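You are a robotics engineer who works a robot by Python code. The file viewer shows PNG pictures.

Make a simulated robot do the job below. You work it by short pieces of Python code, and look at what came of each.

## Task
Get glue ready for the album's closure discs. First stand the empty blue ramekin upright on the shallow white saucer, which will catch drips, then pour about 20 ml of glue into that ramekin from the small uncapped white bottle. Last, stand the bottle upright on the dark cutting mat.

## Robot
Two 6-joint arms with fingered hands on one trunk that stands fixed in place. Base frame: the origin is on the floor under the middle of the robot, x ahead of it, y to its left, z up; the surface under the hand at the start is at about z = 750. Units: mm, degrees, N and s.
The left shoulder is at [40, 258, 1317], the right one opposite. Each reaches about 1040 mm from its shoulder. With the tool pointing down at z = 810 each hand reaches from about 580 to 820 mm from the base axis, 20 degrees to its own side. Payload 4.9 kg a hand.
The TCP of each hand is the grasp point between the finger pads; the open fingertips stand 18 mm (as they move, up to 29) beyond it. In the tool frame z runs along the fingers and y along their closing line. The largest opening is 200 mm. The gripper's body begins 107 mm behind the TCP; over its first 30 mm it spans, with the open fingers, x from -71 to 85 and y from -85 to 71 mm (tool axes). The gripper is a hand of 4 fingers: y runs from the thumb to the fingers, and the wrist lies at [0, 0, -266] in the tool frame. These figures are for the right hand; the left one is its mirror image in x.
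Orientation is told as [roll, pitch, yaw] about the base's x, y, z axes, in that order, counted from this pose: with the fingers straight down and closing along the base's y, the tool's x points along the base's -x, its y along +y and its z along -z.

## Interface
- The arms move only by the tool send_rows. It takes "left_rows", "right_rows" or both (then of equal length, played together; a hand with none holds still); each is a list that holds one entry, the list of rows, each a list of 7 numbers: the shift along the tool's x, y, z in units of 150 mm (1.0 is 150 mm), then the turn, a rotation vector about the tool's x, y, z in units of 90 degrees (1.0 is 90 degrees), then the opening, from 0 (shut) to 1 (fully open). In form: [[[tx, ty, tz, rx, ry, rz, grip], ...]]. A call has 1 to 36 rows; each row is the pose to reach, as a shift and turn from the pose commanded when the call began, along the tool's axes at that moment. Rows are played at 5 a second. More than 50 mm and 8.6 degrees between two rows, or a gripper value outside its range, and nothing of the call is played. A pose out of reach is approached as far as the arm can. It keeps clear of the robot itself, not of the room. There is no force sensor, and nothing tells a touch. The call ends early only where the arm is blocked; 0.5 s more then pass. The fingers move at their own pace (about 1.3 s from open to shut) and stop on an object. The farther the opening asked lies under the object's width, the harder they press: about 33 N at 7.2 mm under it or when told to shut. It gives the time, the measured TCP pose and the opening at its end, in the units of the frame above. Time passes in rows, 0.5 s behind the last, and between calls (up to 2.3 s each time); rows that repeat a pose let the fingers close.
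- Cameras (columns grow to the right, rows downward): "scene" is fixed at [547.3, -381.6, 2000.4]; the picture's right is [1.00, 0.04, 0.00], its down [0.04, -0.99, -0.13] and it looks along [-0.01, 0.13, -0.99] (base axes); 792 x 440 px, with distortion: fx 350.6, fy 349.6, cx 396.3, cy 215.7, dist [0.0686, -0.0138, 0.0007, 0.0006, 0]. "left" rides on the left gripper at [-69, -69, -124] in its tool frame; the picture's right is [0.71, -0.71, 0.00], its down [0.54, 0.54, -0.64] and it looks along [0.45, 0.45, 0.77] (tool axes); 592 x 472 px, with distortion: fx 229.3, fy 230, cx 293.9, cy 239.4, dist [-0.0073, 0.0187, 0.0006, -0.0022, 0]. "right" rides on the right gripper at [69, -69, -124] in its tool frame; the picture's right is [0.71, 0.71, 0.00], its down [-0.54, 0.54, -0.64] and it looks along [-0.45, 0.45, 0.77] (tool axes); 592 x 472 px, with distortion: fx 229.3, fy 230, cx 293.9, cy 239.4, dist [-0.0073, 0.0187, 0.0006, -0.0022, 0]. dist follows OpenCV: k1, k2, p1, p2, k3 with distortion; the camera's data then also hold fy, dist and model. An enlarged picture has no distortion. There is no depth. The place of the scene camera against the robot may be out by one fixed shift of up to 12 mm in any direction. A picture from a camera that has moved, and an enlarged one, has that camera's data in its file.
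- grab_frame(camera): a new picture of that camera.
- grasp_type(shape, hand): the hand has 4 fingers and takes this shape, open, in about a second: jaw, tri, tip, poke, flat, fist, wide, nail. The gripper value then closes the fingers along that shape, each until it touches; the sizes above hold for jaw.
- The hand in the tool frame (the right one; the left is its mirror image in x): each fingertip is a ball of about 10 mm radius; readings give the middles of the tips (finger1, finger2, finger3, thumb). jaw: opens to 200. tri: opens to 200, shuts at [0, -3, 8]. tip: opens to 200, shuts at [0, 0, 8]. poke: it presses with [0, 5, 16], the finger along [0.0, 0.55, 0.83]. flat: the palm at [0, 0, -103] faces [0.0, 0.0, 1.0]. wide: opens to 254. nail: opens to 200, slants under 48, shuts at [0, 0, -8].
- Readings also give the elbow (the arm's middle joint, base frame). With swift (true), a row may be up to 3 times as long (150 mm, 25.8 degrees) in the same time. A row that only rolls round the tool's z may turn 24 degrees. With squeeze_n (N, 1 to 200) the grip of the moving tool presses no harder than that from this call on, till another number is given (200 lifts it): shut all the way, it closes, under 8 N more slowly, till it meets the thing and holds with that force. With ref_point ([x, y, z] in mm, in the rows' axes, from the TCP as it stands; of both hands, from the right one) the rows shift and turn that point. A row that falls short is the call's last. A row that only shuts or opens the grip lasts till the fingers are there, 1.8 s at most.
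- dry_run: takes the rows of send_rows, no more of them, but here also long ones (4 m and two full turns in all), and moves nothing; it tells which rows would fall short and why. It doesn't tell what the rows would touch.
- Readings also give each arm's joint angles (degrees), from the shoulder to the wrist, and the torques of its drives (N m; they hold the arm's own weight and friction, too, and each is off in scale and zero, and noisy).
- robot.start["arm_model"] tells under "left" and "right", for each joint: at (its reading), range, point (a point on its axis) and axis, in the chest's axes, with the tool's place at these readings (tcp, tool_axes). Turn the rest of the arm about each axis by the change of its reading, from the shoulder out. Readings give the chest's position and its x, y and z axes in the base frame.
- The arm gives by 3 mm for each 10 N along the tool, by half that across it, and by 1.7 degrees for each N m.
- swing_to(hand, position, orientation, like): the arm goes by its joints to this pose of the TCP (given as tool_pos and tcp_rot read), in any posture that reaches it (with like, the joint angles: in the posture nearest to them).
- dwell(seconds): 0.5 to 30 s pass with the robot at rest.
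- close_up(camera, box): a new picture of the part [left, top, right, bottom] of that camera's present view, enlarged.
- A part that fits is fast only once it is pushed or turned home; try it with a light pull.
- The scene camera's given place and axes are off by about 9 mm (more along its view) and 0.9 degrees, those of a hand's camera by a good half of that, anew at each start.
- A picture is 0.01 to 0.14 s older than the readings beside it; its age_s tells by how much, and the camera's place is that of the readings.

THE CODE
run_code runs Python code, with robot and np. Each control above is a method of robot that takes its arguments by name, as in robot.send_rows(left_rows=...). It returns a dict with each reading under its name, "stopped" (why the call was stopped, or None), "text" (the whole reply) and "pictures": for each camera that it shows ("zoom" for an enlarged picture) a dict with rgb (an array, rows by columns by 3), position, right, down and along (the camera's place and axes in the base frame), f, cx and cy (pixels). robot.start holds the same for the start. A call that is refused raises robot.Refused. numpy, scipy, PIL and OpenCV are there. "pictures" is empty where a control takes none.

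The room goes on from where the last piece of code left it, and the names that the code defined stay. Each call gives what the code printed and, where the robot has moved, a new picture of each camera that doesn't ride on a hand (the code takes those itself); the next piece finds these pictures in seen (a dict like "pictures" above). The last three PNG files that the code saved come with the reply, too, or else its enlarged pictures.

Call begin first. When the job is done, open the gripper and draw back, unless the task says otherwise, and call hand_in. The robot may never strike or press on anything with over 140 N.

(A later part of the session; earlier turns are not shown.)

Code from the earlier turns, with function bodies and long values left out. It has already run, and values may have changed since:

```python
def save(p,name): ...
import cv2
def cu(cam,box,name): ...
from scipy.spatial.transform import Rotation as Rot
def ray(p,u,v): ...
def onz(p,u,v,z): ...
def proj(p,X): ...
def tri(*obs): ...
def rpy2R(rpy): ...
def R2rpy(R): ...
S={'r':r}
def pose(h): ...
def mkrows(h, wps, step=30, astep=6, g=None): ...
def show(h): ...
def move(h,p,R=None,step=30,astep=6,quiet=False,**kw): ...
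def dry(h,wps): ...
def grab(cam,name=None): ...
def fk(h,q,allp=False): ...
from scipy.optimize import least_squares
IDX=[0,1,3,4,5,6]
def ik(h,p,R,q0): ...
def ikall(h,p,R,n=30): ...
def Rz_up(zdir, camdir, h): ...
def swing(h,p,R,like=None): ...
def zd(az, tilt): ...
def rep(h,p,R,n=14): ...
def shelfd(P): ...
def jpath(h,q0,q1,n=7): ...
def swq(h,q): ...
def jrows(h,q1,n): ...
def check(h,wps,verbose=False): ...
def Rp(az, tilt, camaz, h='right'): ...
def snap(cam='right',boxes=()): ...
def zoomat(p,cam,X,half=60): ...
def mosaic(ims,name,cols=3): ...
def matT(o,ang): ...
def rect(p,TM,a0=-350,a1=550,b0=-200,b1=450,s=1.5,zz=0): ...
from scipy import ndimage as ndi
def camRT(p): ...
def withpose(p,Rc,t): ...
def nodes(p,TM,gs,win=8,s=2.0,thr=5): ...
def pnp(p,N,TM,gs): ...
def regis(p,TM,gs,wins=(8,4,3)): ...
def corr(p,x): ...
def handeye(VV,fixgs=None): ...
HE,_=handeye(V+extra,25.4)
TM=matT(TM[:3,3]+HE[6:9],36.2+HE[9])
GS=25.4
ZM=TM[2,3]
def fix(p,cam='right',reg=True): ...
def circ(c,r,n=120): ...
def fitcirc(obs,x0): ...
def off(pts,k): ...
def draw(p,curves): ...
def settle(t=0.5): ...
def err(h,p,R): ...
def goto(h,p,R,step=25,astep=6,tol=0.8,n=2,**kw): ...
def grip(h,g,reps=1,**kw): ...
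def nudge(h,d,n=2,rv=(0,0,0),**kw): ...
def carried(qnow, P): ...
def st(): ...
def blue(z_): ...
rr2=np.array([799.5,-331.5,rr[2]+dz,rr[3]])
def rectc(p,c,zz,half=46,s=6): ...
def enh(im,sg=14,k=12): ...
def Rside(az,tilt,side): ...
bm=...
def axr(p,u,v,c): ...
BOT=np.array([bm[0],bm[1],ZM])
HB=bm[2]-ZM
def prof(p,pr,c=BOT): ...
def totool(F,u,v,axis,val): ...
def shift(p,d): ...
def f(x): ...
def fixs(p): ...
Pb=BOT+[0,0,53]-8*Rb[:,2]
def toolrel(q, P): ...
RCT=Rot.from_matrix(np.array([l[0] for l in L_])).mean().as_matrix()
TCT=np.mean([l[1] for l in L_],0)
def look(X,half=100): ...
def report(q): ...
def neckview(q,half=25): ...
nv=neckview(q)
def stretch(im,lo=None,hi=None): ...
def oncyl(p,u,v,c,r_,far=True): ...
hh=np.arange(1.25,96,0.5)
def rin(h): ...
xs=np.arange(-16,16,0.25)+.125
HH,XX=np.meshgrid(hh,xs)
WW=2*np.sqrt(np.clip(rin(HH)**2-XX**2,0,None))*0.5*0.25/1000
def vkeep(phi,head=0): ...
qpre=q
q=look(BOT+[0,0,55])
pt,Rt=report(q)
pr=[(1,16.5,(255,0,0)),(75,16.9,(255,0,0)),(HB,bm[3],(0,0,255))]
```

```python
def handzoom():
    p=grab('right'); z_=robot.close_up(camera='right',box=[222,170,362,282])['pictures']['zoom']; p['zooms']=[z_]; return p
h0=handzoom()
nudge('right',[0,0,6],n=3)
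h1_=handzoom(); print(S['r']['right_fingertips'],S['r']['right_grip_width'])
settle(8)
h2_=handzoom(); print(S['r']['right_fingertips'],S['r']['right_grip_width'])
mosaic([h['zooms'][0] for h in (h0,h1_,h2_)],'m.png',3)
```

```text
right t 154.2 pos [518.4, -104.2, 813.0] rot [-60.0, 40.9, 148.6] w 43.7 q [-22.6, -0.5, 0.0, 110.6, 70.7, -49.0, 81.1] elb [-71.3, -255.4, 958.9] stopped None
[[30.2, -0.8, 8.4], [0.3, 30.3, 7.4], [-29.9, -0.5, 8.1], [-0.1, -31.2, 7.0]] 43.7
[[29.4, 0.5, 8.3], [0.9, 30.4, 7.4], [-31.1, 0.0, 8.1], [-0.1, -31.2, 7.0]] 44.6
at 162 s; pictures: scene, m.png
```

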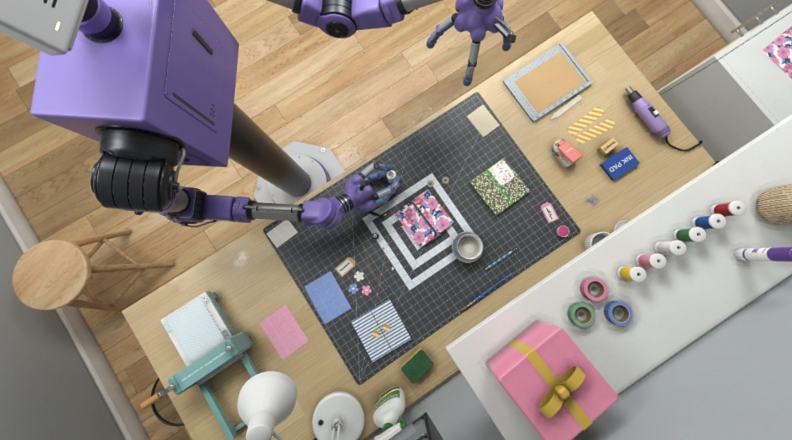

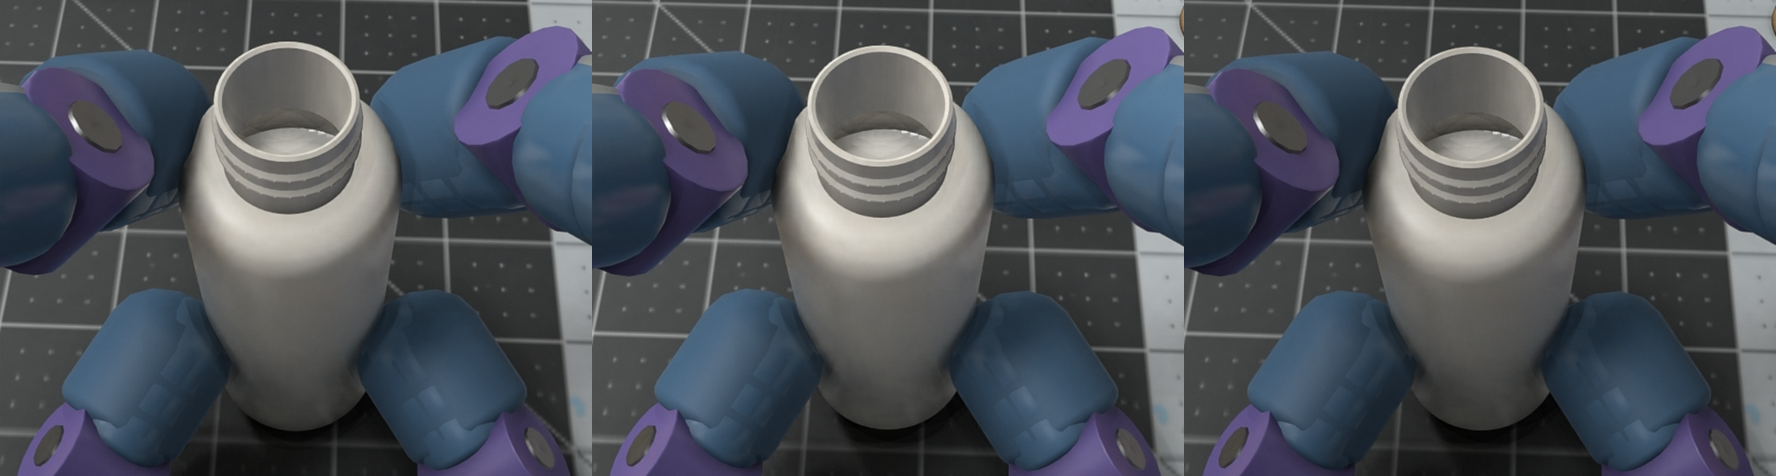

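```python
grip('right',0.0,reps=2,squeeze_n=6)
nudge('right',[0,0,55],n=7)
h3=handzoom(); save(h3['zooms'][0],'m.png')
show('left')
def camL(p_,R_): return p_+R_@np.array([-69,-69,-124.])
for wr in [(720,20,1180),(700,20,1200)]:
  for az,tilt in [(-60,25),(-45,25),(-75,20),(-30,20),(-60,35)]:
    for ca in [30,60,90]:
        R_=Rp(az,tilt,ca,'left'); p_=np.array(wr)+266*R_[:,2]; q,e=ik('left',p_,R_,[50,-15,0,60,130,120,-60])
        c=camL(p_,R_); d=np.array([799,-331,780])-c; dt=R_.T@d
        uv=np.array([dt@[.707,-.707,0],dt@[.542,.542,-.643]])/(dt@[.454,.454,.766])*229+[294,239]
        print(wr,az,tilt,ca,np.round(q[IDX]),round(e),'tcp',np.round(p_),'cam',np.round(c),'elev',round(np.degrees(np.arctan2(-d[2],np.hypot(*d[:2])))),np.round(uv))
```

```text
grip 45.2 [[29.2, 0.1, 6.4], [0.9, 30.4, 7.4], [-31.1, 0.0, 8.1], [-0.3, -30.1, 6.9]]
right t 165.8 pos [517.7, -103.5, 867.6] rot [-59.9, 41.0, 148.6] w 44.6 q [-23.0, -1.2, 0.0, 118.8, 65.4, -54.6, 91.5] elb [-75.7, -250.5, 962.8] stopped None
left t 165.8 pos [736.1, 257.1, 1026.6] rot [0.0, 0.0, 0.0] w 199.8 q [56.3, 0.0, 0.0, 61.3, 107.6, 162.0, -162.4] elb [369.5, 258.3, 1140.7] stopped None
(720, 20, 1180) -60 25 30 [ 53. -21.  47. 154. 101. -31.] 0 tcp [776. -77. 939.] cam [ 835.   17. 1051.] elev 38 [373. 195.]
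(720, 20, 1180) -60 25 60 [ 53. -21.  47. 154. 101.  -1.] 0 tcp [776. -77. 939.] cam [ 801.   49. 1031.] elev 33 [330. 221.]
(720, 20, 1180) -60 25 90 [ 53. -21.  47. 154. 101.  29.] 0 tcp [776. -77. 939.] cam [ 754.   59. 1016.] elev 31 [283. 227.]
(720, 20, 1180) -45 25 30 [ 53. -21.  47. 151.  96. -29.] 0 tcp [799. -59. 939.] cam [ 845.   28. 1062.] elev 38 [375. 224.]
(720, 20, 1180) -45 25 60 [ 53. -21.  47. 151.  96.   1.] 0 tcp [799. -59. 939.] cam [ 813.   60. 1041.] elev 34 [320. 246.]
(720, 20, 1180) -45 25 90 [ 53. -21.  47. 151.  96.  31.] 0 tcp [799. -59. 939.] cam [ 767.   71. 1022.] elev 31 [264. 245.]
(720, 20, 1180) -75 20 30 [ 53. -21.  47. 149. 111. -35.] 0 tcp [744. -68. 930.] cam [ 817.   20. 1038.] elev 36 [409. 176.]
(720, 20, 1180) -75 20 60 [ 53. -21.  47. 149. 111.  -5.] 0 tcp [744. -68. 930.] cam [ 782.   54. 1023.] elev 32 [364. 219.]
(720, 20, 1180) -75 20 90 [ 53. -21.  47. 149. 111.  25.] 0 tcp [744. -68. 930.] cam [ 734.   65. 1014.] elev 30 [313. 238.]
(720, 20, 1180) -30 20 30 [ 53. -21.  47. 142.  99. -31.] 0 tcp [799. -25. 930.] cam [ 844.   46. 1063.] elev 37 [409. 245.]
(720, 20, 1180) -30 20 60 [ 53. -21.  47. 142.  99.  -1.] 0 tcp [799. -25. 930.] cam [ 811.   80. 1047.] elev 33 [338. 274.]
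(720, 20, 1180) -30 20 90 [ 53. -21.  47. 142.  99.  29.] 0 tcp [799. -25. 930.] cam [ 765.   92. 1030.] elev 30 [269. 278.]
(720, 20, 1180) -60 35 30 [ 52. -21.  48. 164.  92. -28.] 3 tcp [ 796. -112.  962.] cam [ 845.   -2. 1064.] elev 40 [322. 191.]
(720, 20, 1180) -60 35 60 [ 52. -21.  48. 164.  92.   2.] 3 tcp [ 796. -112.  962.] cam [ 814.   26. 1036.] elev 36 [289. 196.]
(720, 20, 1180) -60 35 90 [ 52. -21.  48. 164.  92.  32.] 3 tcp [ 796. -112.  962.] cam [ 768.   34. 1015.] elev 33 [258. 187.]
(700, 20, 1200) -60 25 30 [ 49. -23.  56. 148. 108. -34.] 0 tcp [756. -77. 959.] cam [ 815.   17. 1071.] elev 40 [372. 181.]
(700, 20, 1200) -60 25 60 [ 49. -23.  56. 148. 108.  -4.] 0 tcp [756. -77. 959.] cam [ 781.   49. 1051.] elev 35 [334. 209.]
(700, 20, 1200) -60 25 90 [ 49. -23.  56. 148. 108.  26.] 0 tcp [756. -77. 959.] cam [ 734.   59. 1036.] elev 33 [291. 217.]
(700, 20, 1200) -45 25 30 [ 49. -23.  56. 146. 103. -33.] 0 tcp [779. -59. 959.] cam [ 825.   28. 1082.] elev 40 [374. 210.]
(700, 20, 1200) -45 25 60 [ 49. -23.  56. 146. 103.  -3.] 0 tcp [779. -59. 959.] cam [ 793.   60. 1061.] elev 36 [323. 234.]
(700, 20, 1200) -45 25 90 [ 49. -23.  56. 146. 103.  27.] 0 tcp [779. -59. 959.] cam [ 747.   71. 1042.] elev 33 [271. 235.]
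(700, 20, 1200) -75 20 30 [ 49. -23.  56. 142. 119. -39.] 0 tcp [724. -68. 950.] cam [ 797.   20. 1058.] elev 38 [410. 160.]
(700, 20, 1200) -75 20 60 [ 49. -23.  56. 142. 119.  -9.] 0 tcp [724. -68. 950.] cam [ 762.   54. 1043.] elev 34 [369. 206.]
(700, 20, 1200) -75 20 90 [ 49. -23.  56. 142. 119.  21.] 0 tcp [724. -68. 950.] cam [ 714.   65. 1034.] elev 32 [321. 229.]
(700, 20, 1200) -30 20 30 [ 49. -23.  56. 137. 106. -35.] 0 tcp [779. -25. 950.] cam [ 824.   46. 1083.] elev 39 [408. 231.]
(700, 20, 1200) -30 20 60 [ 49. -23.  56. 137. 106.  -5.] 0 tcp [779. -25. 950.] cam [ 791.   80. 1067.] elev 35 [342. 262.]
(700, 20, 1200) -30 20 90 [ 49. -23.  56. 137. 106.  25.] 0 tcp [779. -25. 950.] cam [ 745.   92. 1050.] elev 32 [276. 268.]
(700, 20, 1200) -60 35 30 [ 49. -23.  56. 160.  99. -30.] 0 tcp [ 776. -112.  982.] cam [ 825.   -2. 1084.] elev 43 [320. 177.]
(700, 20, 1200) -60 35 60 [ 49. -23.  56. 160.  99.  -0.] 0 tcp [ 776. -112.  982.] cam [ 794.   26. 1056.] elev 38 [293. 183.]
(700, 20, 1200) -60 35 90 [ 49. -23.  56. 160.  99.  30.] 0 tcp [ 776. -112.  982.] cam [ 748.   34. 1035.] elev 35 [265. 176.]
at 166 s; pictures: scene, m.png
```

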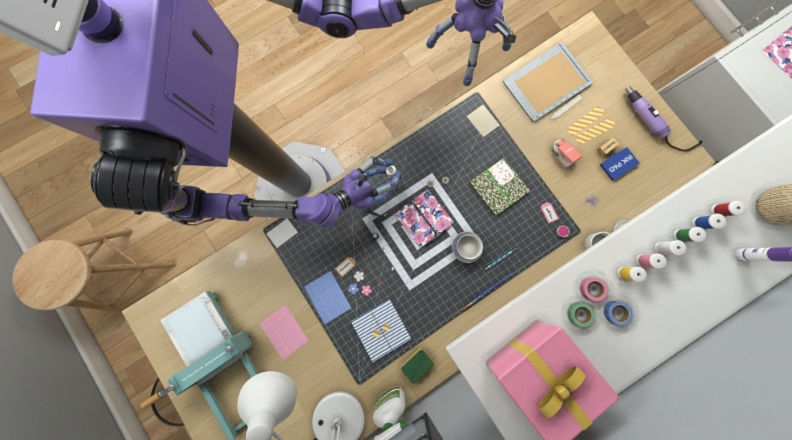

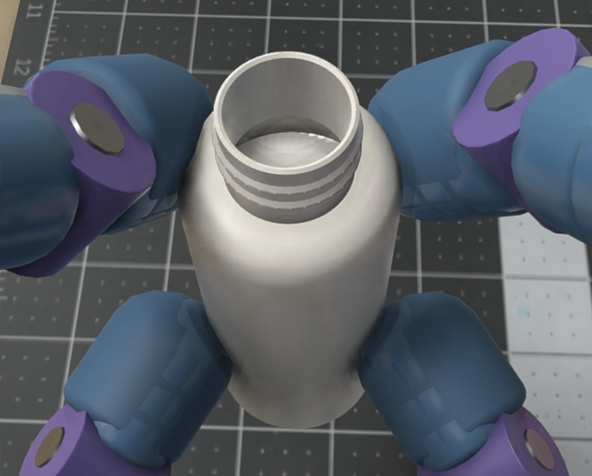

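```python
from scipy.spatial import cKDTree
def toolcam(z_): return withpose(z_,RCT,TCT)   # picture as a camera in the tool frame
def circ3(c,a,r_,n=720):
    a=a/np.linalg.norm(a); e1=np.cross(a,[0.3,0.2,1.]); e1/=np.linalg.norm(e1); e2=np.cross(a,e1); t=np.linspace(0,2*np.pi,n,endpoint=False)
    return c+r_*(np.outer(np.cos(t),e1)+np.outer(np.sin(t),e2))
def subedge(g,P,Nn,w=5,pol=0):
    ts=np.arange(-w,w+.01,.25); out=[]
    for p_,n_ in zip(P,Nn):
        pts=p_+np.outer(ts,n_); v=ndi.map_coordinates(g,[pts[:,1],pts[:,0]],order=1); d=ndi.gaussian_filter1d(v,3,order=1)
        d=np.abs(d) if pol==0 else d*pol; k=d.argmax()
        if 0<k<len(ts)-1 and d[k]>1.0: out.append(pts[k])
    return np.array(out).reshape(-1,2)
def silh(cam,b,a,hs,r_=16.9):
    out=[]
    for h_ in hs:
        c=b+a*h_; v=cam['position']-c; v-=a*(v@a); D=np.linalg.norm(v); v/=D; w=np.cross(a,v); ca=r_/D; sa=np.sqrt(1-ca*ca)
        out.append([c+r_*(v*ca+w*sa),c+r_*(v*ca-w*sa)])
    return np.array(out)
def bottle_curves(cam,b,a):
    s_=silh(cam,b,a,np.linspace(3,74,40))
    return [(circ3(b+a*96,a,8.3,60),(0,0,255)),(circ3(b+a*96,a,9.28,60),(0,0,255)),(circ3(b+a*82.5,a,8.3,60),(0,255,0)),(s_.reshape(-1,3),(255,0,0)),(circ3(b+a*1.0,a,16.0,60),(255,255,0))]
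def fitbottle(z_,b,a,its=(10,5,3)):
    cam=toolcam(z_); g=cv2.GaussianBlur(z_['rgb'].astype(np.float32)[...,0],(0,0),0.8); e1=np.cross(a,[0,0,1.]); e1/=np.linalg.norm(e1); e2=np.cross(a,e1)
    def unpack(x): 
        aa=a+e1*x[3]/50+e2*x[4]/50; aa/=np.linalg.norm(aa); return b+a*50+x[:3]-aa*50,aa
    x=np.zeros(5)
    for w in its:
        bb,aa=unpack(x); obs=[]
        def ring(h_,r_,sel,pol):
            P=proj(cam,circ3(bb+aa*h_,aa,r_,90)); c=P.mean(0); Nn=(P-c)/np.linalg.norm(P-c,axis=1)[:,None]; m=sel(Nn); return subedge(g,P[m],Nn[m],w,pol)
        obs.append(('c',96,9.28,ring(96,9.28,lambda N:(N[:,1]<-0.3)|(N[:,1]>0.7),-1)))
        obs.append(('c',96,8.3,ring(96,8.3,lambda N:N[:,1]<0.3,+1)))
        obs.append(('c',BH,BR,ring(BH,BR,lambda N:N[:,1]>0.75,0)))
        s_=silh(cam,bb,aa,np.r_[np.linspace(40,66,20)])
        for k in range(2):
            P=proj(cam,s_[:,k]); sg=np.sign(P[:,0].mean()-proj(cam,bb+aa*50)[0,0]); obs.append(('s',0,0,subedge(g,P,np.tile([sg,0.],(len(P),1)),w,-1)))
        def f(x):
            bb,aa=unpack(x); out=[]
            for kind,h_,r_,pts in obs:
                for u,v in pts:
                    o,d=ray(cam,u,v)
                    if kind=='c':
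                        c=bb+aa*h_; P=o+d*((c-o)@aa)/(d@aa); out.append(np.linalg.norm(P-c)-r_)
                    else:
                        n_=np.cross(d,aa); out.append(abs((o-bb)@n_)/np.linalg.norm(n_)-16.9)
            return np.array(out)
        s=least_squares(f,x,loss='soft_l1',f_scale=0.15); x=s.x
    bb,aa=unpack(x); print('n',[len(o[3]) for o in obs],'med',np.median(np.abs(s.fun)).round(3),'base',bb,'mouth',bb+96*aa,'axis-vs-toolz',np.degrees(np.arccos(-aa[2])).round(2),'side',np.degrees(np.arcsin((aa[0]+aa[1])/2**.5)).round(2)); return bb,aa
BH,BR=1.0,16.0
# test on the free-standing bottle just before closing
(bt,at),_,_=toolrel(qpre,[BOT,BOT+[0,0,1]]); at=at-bt; print('truth',bt,bt+96*at,np.degrees(np.arccos(-at[2])),np.degrees(np.arcsin((at[0]+at[1])/2**.5)))
bt2,at2=fitbottle(qpre['zooms'][0],bt,at,(5,3))
lat=np.array([1,1,0])/2**.5
a_=Rot.from_rotvec(lat*np.radians(5)).apply(at); a_=a_ if abs(a_[2])<abs(at[2]) else Rot.from_rotvec(-lat*np.radians(5)).apply(at)
b_=bt+at*53-a_*53
bB,aB=fitbottle(h3['zooms'][0],b_,a_,(12,6,3))
c0=toolcam(qpre['zooms'][0]); c1=toolcam(h3['zooms'][0])
mosaic([draw(c0,bottle_curves(c0,bt2,at2)),draw(c1,bottle_curves(c1,bB,aB))],'m.png',2)
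```

```text
truth [-34.8  34.2  28.4] [ 28.1 -28.7  -7.7] 67.91501949805861 0.04154314682078438
n [54, 56, 12, 20, 19] med 0.095 base [-34.3  33.5  28. ] mouth [ 28.4 -29.1  -8.8] axis-vs-toolz 67.41 side 0.05
n [15, 16, 4, 20, 19] med 0.19 base [-32.7  33.5  24.8] mouth [ 30.1 -31.3  -7.8] axis-vs-toolz 70.13 side -0.86
at 166 s; pictures: m.png
```

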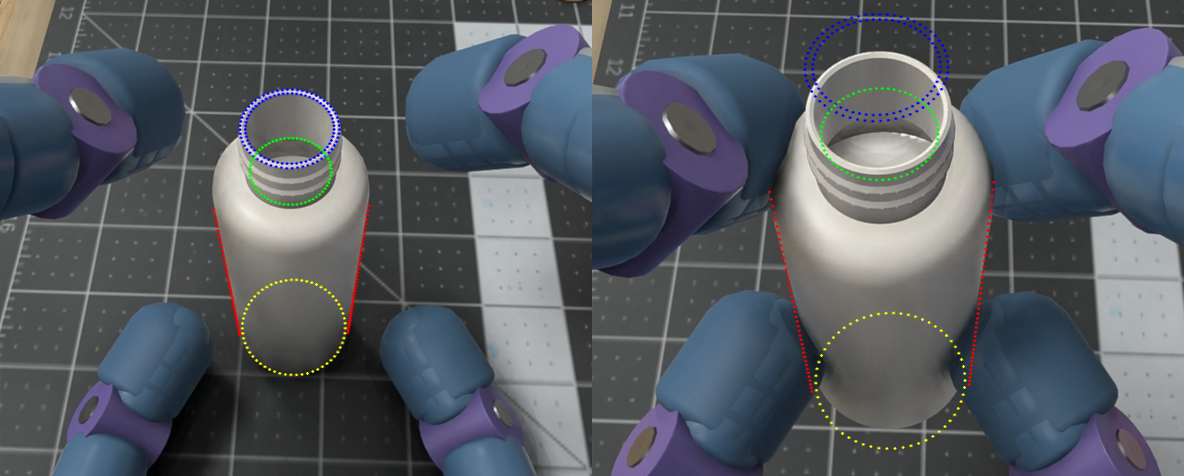

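```python
a_=Rot.from_rotvec(lat*np.radians(6)).apply(at); a_=a_ if abs(a_[2])>abs(at[2]) else Rot.from_rotvec(-lat*np.radians(6)).apply(at)
b_=bt+at*53-a_*53
for h in (h0,h1_,h2_,h3): bB,aB=fitbottle(h['zooms'][0],b_,a_,(12,6,3))
nudge('right',[0,0,-54],n=7)
for k in range(3):
    h4=handzoom(); print(S['r']['clock'],S['r']['right_fingertips']); bB,aB=fitbottle(h4['zooms'][0],bB,aB,(8,4,3)); settle(10)
c1=toolcam(h4['zooms'][0]); save({'rgb':draw(c1,bottle_curves(c1,bB,aB))},'m.png')
```

```text
n [55, 56, 19, 19, 20] med 0.076 base [-32.7  33.   30.2] mouth [ 28.1 -28.9 -10.9] axis-vs-toolz 64.67 side -0.44
n [55, 56, 19, 20, 18] med 0.075 base [-32.7  32.8  30.5] mouth [ 28.  -28.5 -11.7] axis-vs-toolz 63.98 side -0.26
n [55, 56, 20, 20, 18] med 0.08 base [-32.5  33.   30.3] mouth [ 27.9 -28.6 -11.9] axis-vs-toolz 63.96 side -0.5
n [55, 56, 20, 19, 19] med 0.077 base [-32.5  33.   30.2] mouth [ 27.6 -28.4 -12.7] axis-vs-toolz 63.46 side -0.52
right t 168.2 pos [516.9, -104.9, 811.8] rot [-60.0, 41.0, 148.6] w 44.6 q [-22.7, -0.6, 0.0, 110.7, 70.6, -49.0, 81.1] elb [-73.6, -253.4, 960.4] stopped None
168.2 [[29.2, 0.1, 6.4], [0.9, 30.4, 7.4], [-31.1, 0.0, 8.1], [0.2, -31.0, 6.8]]
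n [55, 56, 20, 19, 20] med 0.077 base [-32.4  32.9  30.6] mouth [ 27.5 -28.4 -12.6] axis-vs-toolz 63.29 side -0.6
178.2 [[28.9, 0.3, 8.1], [0.9, 30.4, 7.4], [-30.2, -0.2, 7.0], [0.2, -31.0, 6.8]]
n [55, 56, 20, 19, 20] med 0.075 base [-32.1  32.9  30.3] mouth [ 27.7 -28.8 -12.6] axis-vs-toolz 63.44 side -0.79
188.2 [[28.9, 0.3, 8.1], [0.9, 30.4, 7.4], [-30.2, -0.2, 7.0], [0.2, -31.0, 6.8]]
n [55, 56, 20, 19, 20] med 0.077 base [-32.1  32.9  30.3] mouth [ 27.6 -28.7 -12.6] axis-vs-toolz 63.44 side -0.79
at 198 s; pictures: scene, m.png
```

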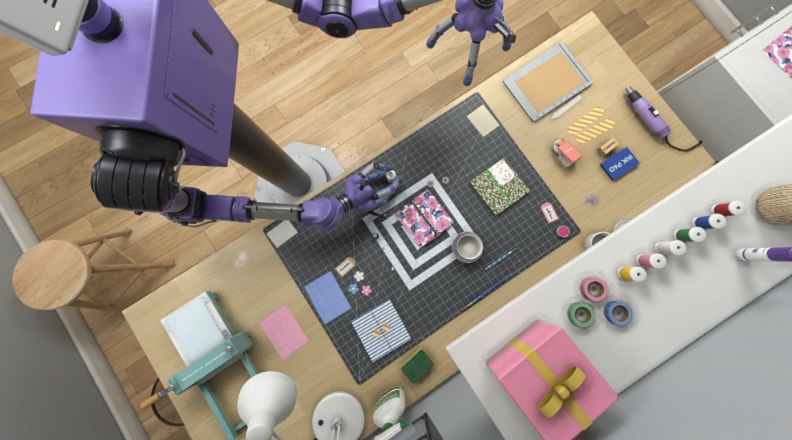

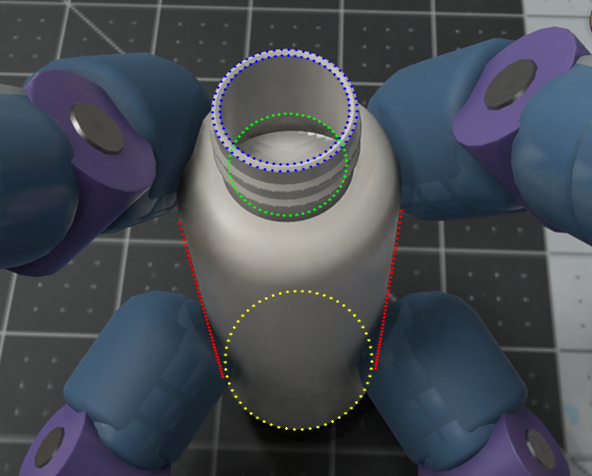

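```python
RC=np.array([799.5,-331.5])
def Rup(az):
    hz=np.array([0,0,1.]); hz=hz-aB*(hz@aB); hz/=np.linalg.norm(hz)
    A=np.stack([hz,np.cross(aB,hz),aB],1); f_=zd(az,90); B=np.stack([f_,np.cross([0,0,1.],f_),[0,0,1.]],1); return B@A.T
def Rpour(phi,beta,az): return Rot.from_rotvec(np.cross([0,0,1.],zd(beta,90))*np.radians(phi)).as_matrix()@Rup(az)
def atmouth(M,R_): return np.array(M,float)-R_@(bB+96*aB)
def spheres():
    L=[]
    for d in [(1,0),(0,1),(-1,0),(0,-1)]:
        pts=np.array([[30,8,11.5],[50,-14,14],[72,-51,16],[58,-115,17]],float)
        for i in range(3):
            for s in np.linspace(0,1,5): r_,z_,k=pts[i]+(pts[i+1]-pts[i])*s; L.append([d[0]*r_,d[1]*r_,z_,k])
    for h_ in np.linspace(1,78,12):
        for c in circ3(bB+aB*h_,aB,16.9,16): L.append([*c,0.5])
    for c in circ3(bB+aB*96,aB,9.3,12): L.append([*c,0.5])
    L.append([0,0,-150,78]); L.append([78,-78,-132,26]); return np.array(L)
SP=spheres()
def clear(p_,R_):
    P=SP[:,:3]@R_.T+p_; rr_=np.linalg.norm(P[:,:2]-RC,axis=1)
    dr=np.hypot(np.clip(rr_-46,0,None),np.clip(P[:,2]-816.5,0,None))-SP[:,3]; return round(dr.min(),1),round((P[:,2]-SP[:,3]).min()-ZM,1)
for beta,az in [(75,38),(85,45),(70,25)]:
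    print('beta',beta,'az',az); M0=np.r_[RC-10*zd(beta,90)[:2],0]
    q=np.array(S['r']['right_joint angles'])
    for phi,zm in [(0,935),(20,925),(40,905),(55,885),(65,868),(72,860),(80,856),(90,854),(100,854)]:
        R_=Rpour(phi,beta,az); p_=atmouth(M0+[0,0,zm],R_); q,e=ik('right',p_,R_,q); pts=fk('right',q,True)[2]
        print('  ',phi,np.round(q[IDX]),round(e),'clear',clear(p_,R_),'tcp',np.round(p_),'wr',np.round(pts[5]),'cam',np.round(p_+R_@TCT))
```

```text
beta 75 az 38
   0 [ 25.  24.  66.  94. -64.  88.] 0 clear (np.float64(23.0), np.float64(86.9)) tcp [ 792. -345.  894.] wr [ 605. -492. 1012.] cam [ 743. -388. 1039.]
   20 [ 26.  22.  73.  70. -72. 100.] 0 clear (np.float64(13.0), np.float64(77.0)) tcp [ 788. -359.  888.] wr [ 614. -455. 1065.] cam [ 753. -350. 1043.]
   40 [ 28.  16.  76.  48. -82. 104.] 0 clear (np.float64(12.5), np.float64(68.5)) tcp [ 785. -370.  877.] wr [ 629. -399. 1090.] cam [ 764. -310. 1023.]
   55 [ 30.  10.  75.  30. -87. 103.] 0 clear (np.float64(18.4), np.float64(63.8)) tcp [ 784. -376.  866.] wr [ 643. -350. 1089.] cam [ 772. -281.  993.]
   65 [ 31.   6.  73.  18. -87. 101.] 0 clear (np.float64(10.4), np.float64(59.7)) tcp [ 783. -379.  855.] wr [ 652. -315. 1078.] cam [ 777. -264.  966.]
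   72 [ 32.   3.  71.   8. -87. 100.] 0 clear (np.float64(4.4), np.float64(61.7)) tcp [ 783. -380.  852.] wr [ 659. -290. 1070.] cam [ 779. -253.  949.]
   80 [ 33.   0.  68.  -2. -87. 100.] 0 clear (np.float64(3.2), np.float64(67.2)) tcp [ 782. -380.  854.] wr [ 666. -262. 1062.] cam [ 782. -241.  933.]
   90 [ 34.  -3.  64. -14. -87. 100.] 0 clear (np.float64(5.1), np.float64(69.0)) tcp [ 783. -380.  859.] wr [ 675. -228. 1049.] cam [ 786. -230.  913.]
   100 [ 36.  -6.  58. -27. -87. 101.] 0 clear (np.float64(5.8), np.float64(69.8)) tcp [ 783. -379.  866.] wr [ 684. -197. 1033.] cam [ 788. -222.  894.]
beta 85 az 45
   0 [ 31.  25.  57. 101. -73.  82.] 0 clear (np.float64(23.0), np.float64(86.9)) tcp [ 794. -346.  894.] wr [ 626. -514. 1012.] cam [ 751. -395. 1039.]
   20 [ 30.  23.  67.  77. -75.  90.] 0 clear (np.float64(13.0), np.float64(76.9)) tcp [ 793. -360.  888.] wr [ 629. -477. 1062.] cam [ 754. -356. 1043.]
   40 [ 29.  18.  73.  54. -80.  93.] 0 clear (np.float64(12.4), np.float64(68.4)) tcp [ 792. -371.  877.] wr [ 634. -421. 1085.] cam [ 758. -314. 1022.]
   55 [ 29.  13.  75.  36. -82.  92.] 0 clear (np.float64(18.3), np.float64(63.7)) tcp [ 791. -378.  865.] wr [ 639. -372. 1083.] cam [ 761. -285.  992.]
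   65 [ 29.   9.  74.  22. -81.  90.] 0 clear (np.float64(10.0), np.float64(59.6)) tcp [ 791. -381.  855.] wr [ 642. -337. 1070.] cam [ 762. -267.  964.]
   72 [ 29.   6.  73.  13. -80.  89.] 0 clear (np.float64(3.9), np.float64(61.6)) tcp [ 791. -382.  852.] wr [ 644. -312. 1062.] cam [ 763. -256.  947.]
   80 [ 29.   3.  72.   2. -79.  88.] 0 clear (np.float64(2.7), np.float64(66.6)) tcp [ 791. -383.  854.] wr [ 646. -284. 1054.] cam [ 764. -245.  930.]
   90 [ 29.  -1.  70. -12. -78.  87.] 0 clear (np.float64(3.5), np.float64(67.5)) tcp [ 791. -382.  859.] wr [ 649. -251. 1041.] cam [ 765. -234.  911.]
   100 [ 30.  -4.  67. -26. -76.  88.] 0 clear (np.float64(4.4), np.float64(68.3)) tcp [ 791. -381.  866.] wr [ 652. -219. 1025.] cam [ 766. -225.  892.]
beta 70 az 25
   0 [ 18.  22.  77.  75. -51. 104.] 0 clear (np.float64(23.0), np.float64(86.9)) tcp [ 790. -344.  894.] wr [ 575. -444. 1012.] cam [ 733. -375. 1039.]
   20 [ 20.  19.  82.  52. -64. 114.] 0 clear (np.float64(13.0), np.float64(76.9)) tcp [ 785. -357.  888.] wr [ 587. -410. 1057.] cam [ 746. -338. 1041.]
   40 [ 23.  13.  82.  33. -76. 115.] 0 clear (np.float64(12.3), np.float64(68.3)) tcp [ 782. -368.  876.] wr [ 606. -359. 1075.] cam [ 760. -300. 1019.]
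   55 [ 26.   7.  80.  17. -81. 112.] 0 clear (np.float64(17.3), np.float64(63.6)) tcp [ 779. -374.  865.] wr [ 622. -315. 1071.] cam [ 770. -273.  988.]
   65 [ 27.   3.  76.   5. -81. 110.] 0 clear (np.float64(9.3), np.float64(59.5)) tcp [ 778. -376.  855.] wr [ 633. -285. 1057.] cam [ 776. -257.  960.]
   72 [ 28.   1.  73.  -4. -81. 109.] 0 clear (np.float64(3.3), np.float64(61.5)) tcp [ 778. -378.  852.] wr [ 641. -263. 1048.] cam [ 780. -247.  943.]
   80 [ 29.  -2.  70. -13. -82. 109.] 0 clear (np.float64(2.0), np.float64(65.9)) tcp [ 778. -378.  853.] wr [ 650. -238. 1040.] cam [ 783. -237.  926.]
   90 [ 31.  -5.  65. -25. -83. 109.] 0 clear (np.float64(1.1), np.float64(65.1)) tcp [ 778. -378.  859.] wr [ 660. -209. 1027.] cam [ 787. -226.  907.]
   100 [ 34.  -7.  59. -35. -84. 110.] 0 clear (np.float64(2.0), np.float64(65.9)) tcp [ 778. -377.  866.] wr [ 670. -182. 1011.] cam [ 790. -219.  888.]
at 198 s; pictures: none, as the robot has not moved
```

```python
BETA,AZ=75,38
M0=np.r_[RC-10*zd(BETA,90)[:2],0]
def ZMO(phi): return np.interp(phi,[0,20,40,55,65,72,80,90,100],[940,930,908,888,875,870,866,864,864])
def ppose(phi): R_=Rpour(phi,BETA,AZ); return atmouth(M0+[0,0,ZMO(phi)],R_),R_
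p0,R_=pose('right'); w1=(atmouth([535,-112,900],Rup(AZ)),Rup(AZ)); w2=(atmouth([600,-180,940],Rup(AZ)),Rup(AZ))
print(check('right',[(p0+[0,0,25],R_),w1,w2,ppose(0)],True))
rows=mkrows('right',[(p0+[0,0,25],R_),w1,w2,ppose(0)],step=14,astep=2); print(len(rows))
S['r']=robot.send_rows(right_rows=[rows]); settle(1); show('right')
h4=handzoom(); bB,aB=fitbottle(h4['zooms'][0],bB,aB,(8,4,3))
RL=Rp(-60,32,35,'left'); PL=np.array([705,28,1200])+266*RL[:,2]
lw=[([745,200,1000],Rp(0,12,135,'left')),([765,120,990],Rp(-30,20,60,'left')),(PL,RL)]
print(check('left',lw,True),PL)
mosaic([h4,h4['zooms'][0]],'m.png',2)
```

```text
q [-23.   -0.5   0.  114.4  68.3 -51.2  85.7] err 0.0 margin 22 jump 2 el [ -75.8 -254.8  960.2] wr [ 322.6 -255.9  937.1]
  q [-19.8   1.2   0.  117.9  61.9 -58.6  99.9] err 0.0 margin 23 jump 7 el [ -55.8 -265.8  954.4] wr [ 342.7 -262.5  977.5]
  q [ -9.3  17.1   0.  113.2  70.2 -58.1 110. ] err 0.0 margin 28 jump 9 el [  14.6 -367.8  959.2] wr [ 407.7 -330.5 1017.5]
  q [ 25.   24.6   0.   66.7  93.4 -64.3  89.2] err 0.0 margin 37 jump 10 el [ 213.2 -413.6 1022.9] wr [ 604.6 -491.6 1017.5]
True
32
right t 206.0 pos [790.6, -344.5, 900.4] rot [-55.5, 38.6, 151.3] w 44.4 q [24.9, 24.7, 0.0, 66.9, 93.9, -64.4, 89.2] elb [212.9, -416.2, 1021.9] stopped None
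n [55, 56, 5, 5, 15] med 0.033 base [-31.2  33.   29.7] mouth [ 28.  -28.5 -14.2] axis-vs-toolz 62.79 side -0.97
  q [ 46.5  -6.5   0.   74.1 120.7 139.6  38.2] err 0.0 margin 2 jump 10 el [ 331.4  215.9 1084.9] wr [ 689.8  200.  1259.9]
  q [ 44.8 -10.3   0.   73.4 136.9 124.8 -22.4] err 0.0 margin 13 jump 7 el [ 321.9  191.3 1079. ] wr [ 686.3  165.4 1239.7]
  q [ 49.7 -21.6   0.   55.3 157.3 101.3 -26.6] err 0.0 margin 1 jump 6 el [ 325.9  120.9 1117. ] wr [ 705.1   27.8 1199.8]
True [775.5 -94.1 974.4]
at 206 s; pictures: scene, m.png
```

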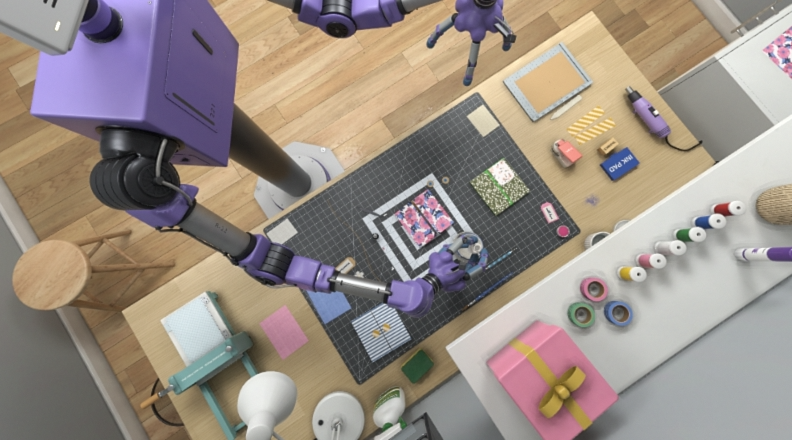

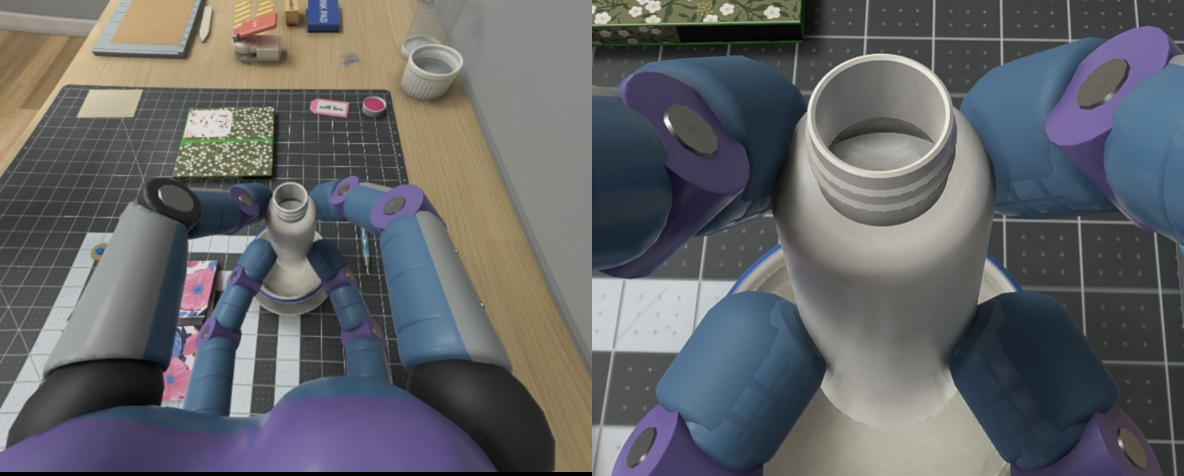

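```python
PL=np.array([705,36,1195])+266*RL[:,2]
lw=[([770,200,990],Rp(0,12,-15,'left')),([775,90,975],Rp(-35,22,15,'left')),(PL,RL)]
if check('left',lw,True):
    rows=mkrows('left',lw,step=20,astep=5); print(len(rows))
    S['r']=robot.send_rows(left_rows=[rows]); settle(1); show('left')
def lookL(X=(799.5,-331.5,800),half=40,reg=None):
    p=grab('left'); p['zooms']=[]
    if reg is not None: p=withpose(p,*reg)
    zoomat(p,'left',np.array(X),half); return p
p=lookL((797,-335,850),75); 
q_,N,e=regis(p,TM,GS,(9,4,3)); print(len(e),len(N),np.median(e),q_['position']-p['position']); REGL=camRT(q_)
zl=withpose(p['zooms'][0],*REGL)
mosaic([p,draw(zl,[(circ(rr2,rr2[3],60),(255,0,0))])],'m.png',2)
```

```text
q [  49.8   -5.9    0.    66.6  126.9  131.8 -105.8] err 0.0 margin 11 jump 17 el [ 344.6  219.4 1101.8] wr [ 714.7  200.  1249.9]
  q [ 45.  -11.9   0.   69.9 142.  118.1 -62.3] err 0.0 margin 11 jump 11 el [ 321.3  181.4 1081.3] wr [ 693.5  147.  1221.4]
  q [ 49.  -20.9   0.   55.9 157.7 101.5 -27.2] err 0.0 margin 2 jump 9 el [ 324.8  124.9 1112.7] wr [ 705.1   35.8 1194.8]
23
left t 211.4 pos [777.6, -30.7, 972.4] rot [-22.5, 17.4, 70.2] w 199.8 q [48.2, -18.0, 0.0, 60.3, 152.6, 108.2, -38.2] elb [327.5, 142.3, 1105.3] stopped None
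221 216 0.14493170785558934 [-1.8  1.9  3.9]
at 211 s; pictures: scene, m.png
```

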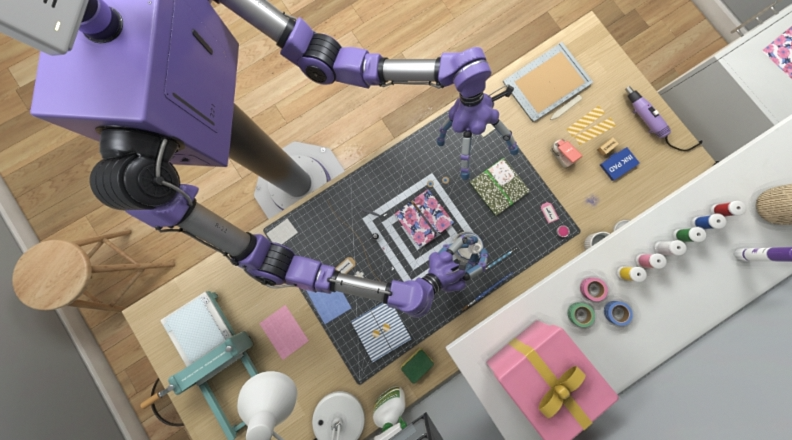

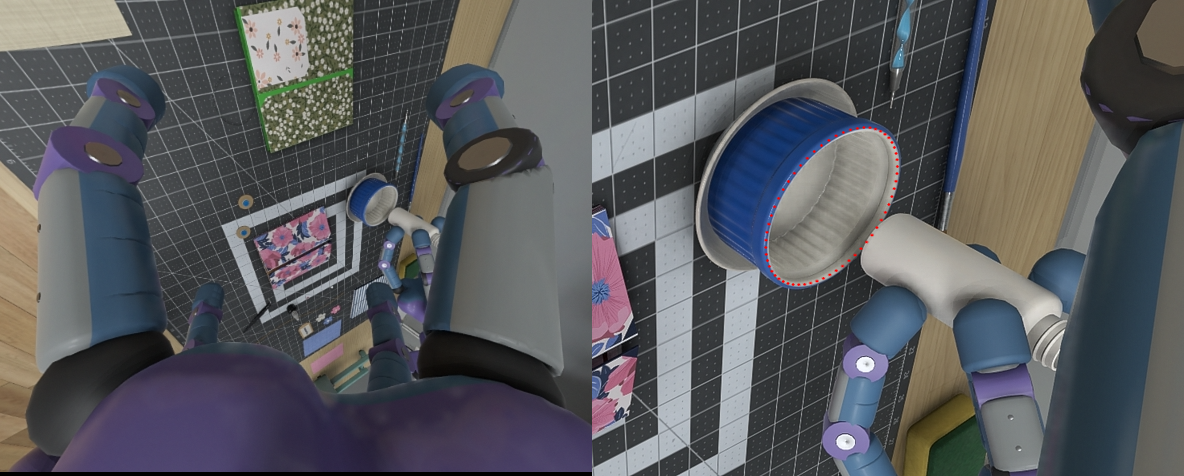

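```python
dry('left',[(PL,RL)])
rows=mkrows('right',[ppose(ph) for ph in [10,20,30,40,55,65,72,80,90]],step=1e9,astep=1e9); print(robot.dry_run(right_rows=[rows])['text'])
pr_=grab('right'); pr_['zooms']=[]; qr=fix(pr_); _,pt,Rt=toolrel(qr,BOT)
bw,aw=pt+Rt@bB,Rt@aB; print(bw,aw*100)
zl2=withpose(zoomat(withpose(dict(p,zooms=[]),*REGL),'left',bw+aw*48,45),*REGL)
save({'rgb':draw(zl2,bottle_curves(zl2,bw,aw))},'m.png')
```

```text
left hand would fall short: row 1 (row 1: the arm would meet the robot's body; short by 56.0 mm and 8.0 degrees; no clear posture reaches the last pose from here; it does with the tool turned by [-14.0, 1.0, -5.0] degrees about the base axes)
left fingertips at the last pose, as now bent (base frame): [[801.0, 7.0, 917.0], [673.0, -80.0, 924.0], [750.0, -187.0, 1006.0], [878.0, -100.0, 999.0]]
every row is in reach
right fingertips at the last pose, as now bent (base frame): [[814.0, -372.0, 868.0], [794.0, -405.0, 884.0], [761.0, -396.0, 858.0], [782.0, -363.0, 843.0]]
reg 134 134 0.21 [ 0.1 -1.2 -0.2]
[ 796.6 -341.4  846.4] [ -1.3  -1.  100. ]
at 211 s; pictures: scene, m.png
```

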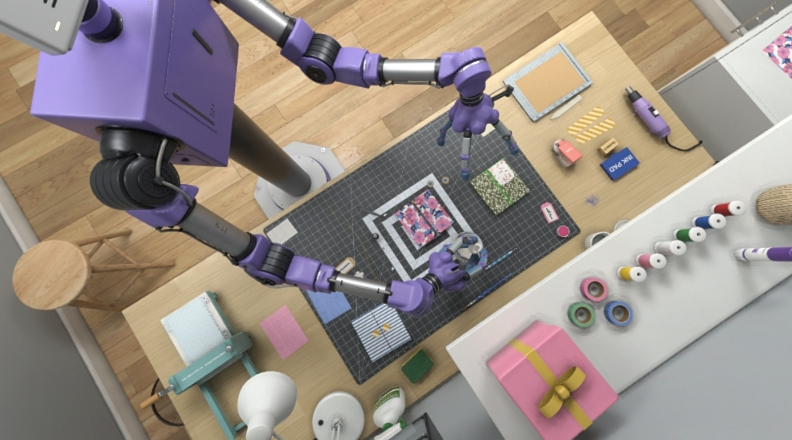

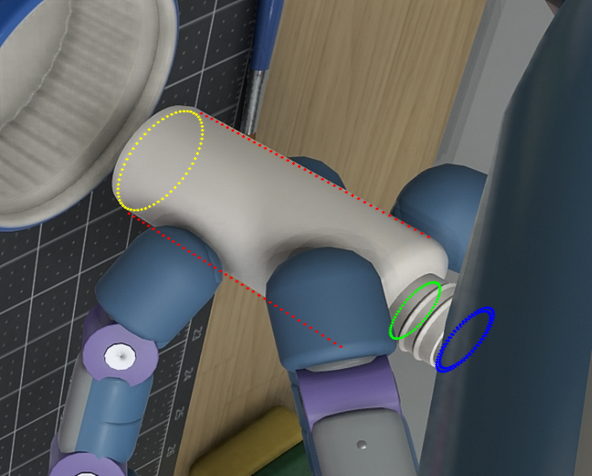

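```python
rows=mkrows('right',[ppose(ph) for ph in np.arange(2.5,60.1,2.5)],step=20,astep=4); print(len(rows))
S['r']=robot.send_rows(right_rows=[rows]); settle(1.5); show('right')
LBOX=None
def state(fitb=False):
    global bB,aB
    pr_=grab('right'); pr_['zooms']=[]
    zoomat(corr(pr_,HE),'right',np.r_[RC,800],70)
    pr_['zooms'].append(robot.close_up(camera='right',box=[222,170,362,282])['pictures']['zoom'])
    qr=fix(pr_); _,pt,Rt=toolrel(qr,BOT)
    if fitb: fitbottle(pr_['zooms'][1],bB,aB,(6,4,3))
    bw,aw=pt+Rt@bB,Rt@aB
    pl=lookL((799.5,-331.5,835),55,REGL); zoomat(pl,'left',np.r_[RC,803],28); pl['zooms']=[withpose(z_,*REGL) for z_ in pl['zooms']]
    print('t',S['r']['clock'],'tilt %.2f'%np.degrees(np.arccos(aw[2])),'mouth',bw+96*aw,'clear',clear(pt,Rt))
    return dict(r=qr,l=pl,b=bw,a=aw,t=S['r']['clock'])
def showstate(s_,name='m.png'): mosaic([s_['r'],s_['r']['zooms'][0],s_['r']['zooms'][1],draw(s_['l']['zooms'][0],bottle_curves(s_['l']['zooms'][0],s_['b'],s_['a'])[:2]),s_['l']['zooms'][1]],name,3)
ST=[state(True)]; showstate(ST[-1])
```

```text
24
right t 218.0 pos [784.8, -375.2, 863.3] rot [17.3, 27.8, -164.9] w 43.1 q [31.0, 8.0, 0.0, 73.8, 23.8, -87.9, 102.8] elb [257.6, -309.9, 1016.0] stopped None
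reg 75 74 0.14 [0.1 0.2 0.4]
n [8, 18, 7, 18, 19] med 0.199 base [-33.5  33.2  31.4] mouth [ 27.2 -27.4 -11.7] axis-vs-toolz 63.29 side 0.04
t 218.0 tilt 59.71 mouth [ 799.3 -339.5  881.6] clear (np.float64(19.0), np.float64(65.2))
at 219 s; pictures: scene, m.png
```

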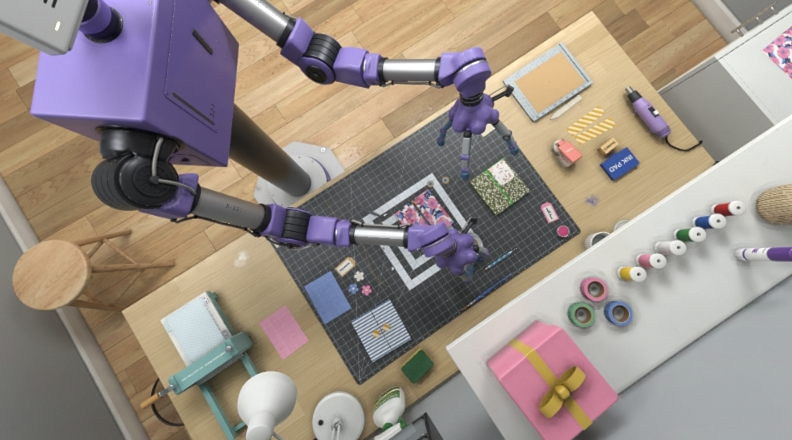

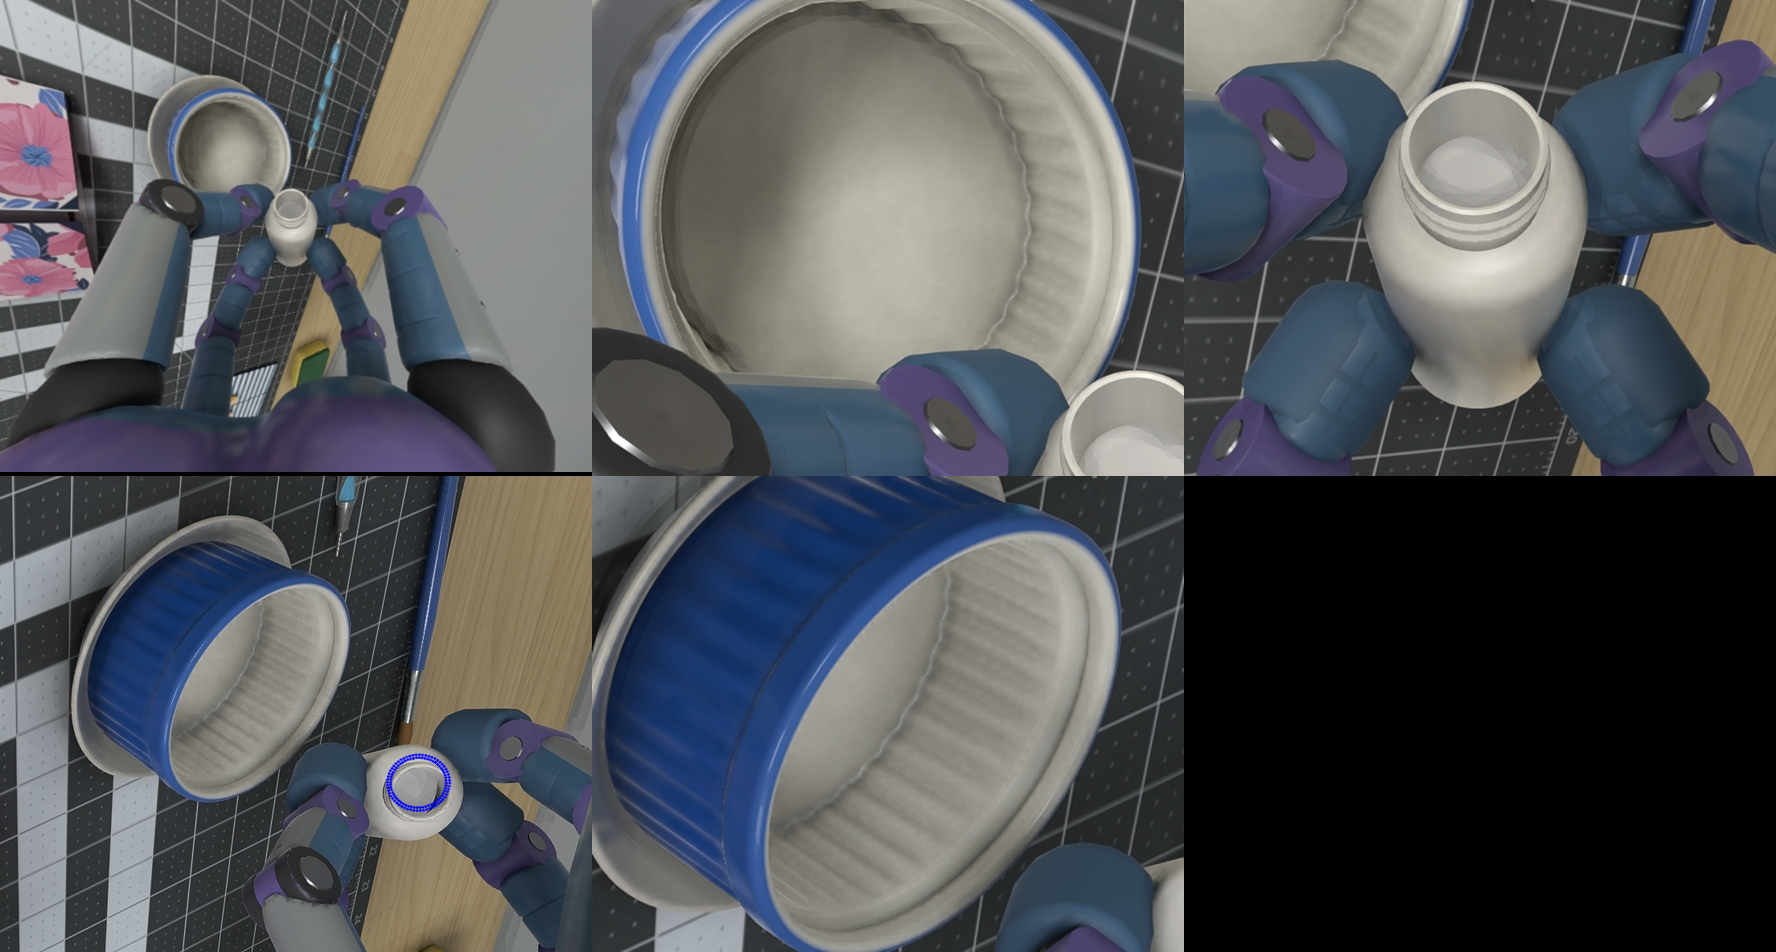

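```python
print(S['r']['right_fingertips'])
def guess(b,a,deg):
    a_=Rot.from_rotvec(lat*np.radians(deg)).apply(a); a_=a_ if (abs(a_[2])>abs(a[2]))==(deg>0) else Rot.from_rotvec(-lat*np.radians(deg)).apply(a)
    return b+a*53-a_*53,a_
b1,a1=fitbottle(ST[-1]['r']['zooms'][1],*guess(bB,aB,4.5),(12,6,3))
h5=handzoom(); b2,a2=fitbottle(h5['zooms'][0],b1,a1,(8,4,3))
c1=toolcam(h5['zooms'][0]); mosaic([h4['zooms'][0],draw(c1,bottle_curves(c1,b2,a2))],'m.png',2)
```

```text
[[28.1, 2.1, 5.8], [1.1, 27.6, 6.8], [-29.2, -3.3, 7.3], [-0.1, -28.9, 6.4]]
n [57, 55, 20, 20, 20] med 0.07 base [-31.9  31.2  35.7] mouth [ 25.7 -25.7 -16. ] axis-vs-toolz 57.43 side 0.3
n [57, 55, 20, 20, 20] med 0.069 base [-31.9  31.2  35.7] mouth [ 25.7 -25.7 -16. ] axis-vs-toolz 57.44 side 0.3
at 219 s; pictures: m.png
```

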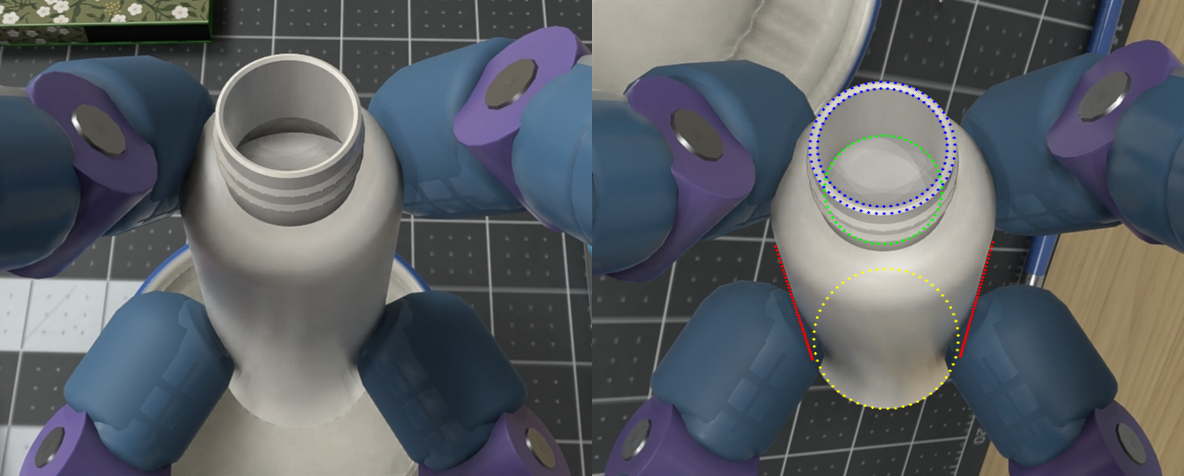

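```python
for k in range(3):
    settle(3); h5=handzoom(); print(S['r']['clock'],S['r']['right_fingertips']); b2,a2=fitbottle(h5['zooms'][0],b2,a2,(8,4,3))
```

```text
221.6 [[28.1, 2.1, 5.8], [1.1, 27.6, 6.8], [-29.2, -3.3, 7.3], [-0.1, -28.9, 6.4]]
n [57, 55, 20, 20, 20] med 0.069 base [-31.9  31.2  35.7] mouth [ 25.7 -25.7 -16. ] axis-vs-toolz 57.43 side 0.3
224.6 [[28.1, 2.1, 5.8], [1.1, 27.6, 6.8], [-29.2, -3.3, 7.3], [-0.1, -28.9, 6.4]]
n [57, 55, 20, 20, 20] med 0.071 base [-31.9  31.2  35.7] mouth [ 25.7 -25.7 -16. ] axis-vs-toolz 57.44 side 0.29
227.6 [[28.1, 2.1, 5.8], [1.1, 27.6, 6.8], [-29.2, -3.3, 7.3], [-0.1, -28.9, 6.4]]
n [57, 55, 20, 20, 20] med 0.069 base [-31.9  31.2  35.7] mouth [ 25.7 -25.7 -16. ] axis-vs-toolz 57.43 side 0.29
at 228 s; pictures: scene, 306_zoom.png, 309_zoom.png, 312_zoom.png
```

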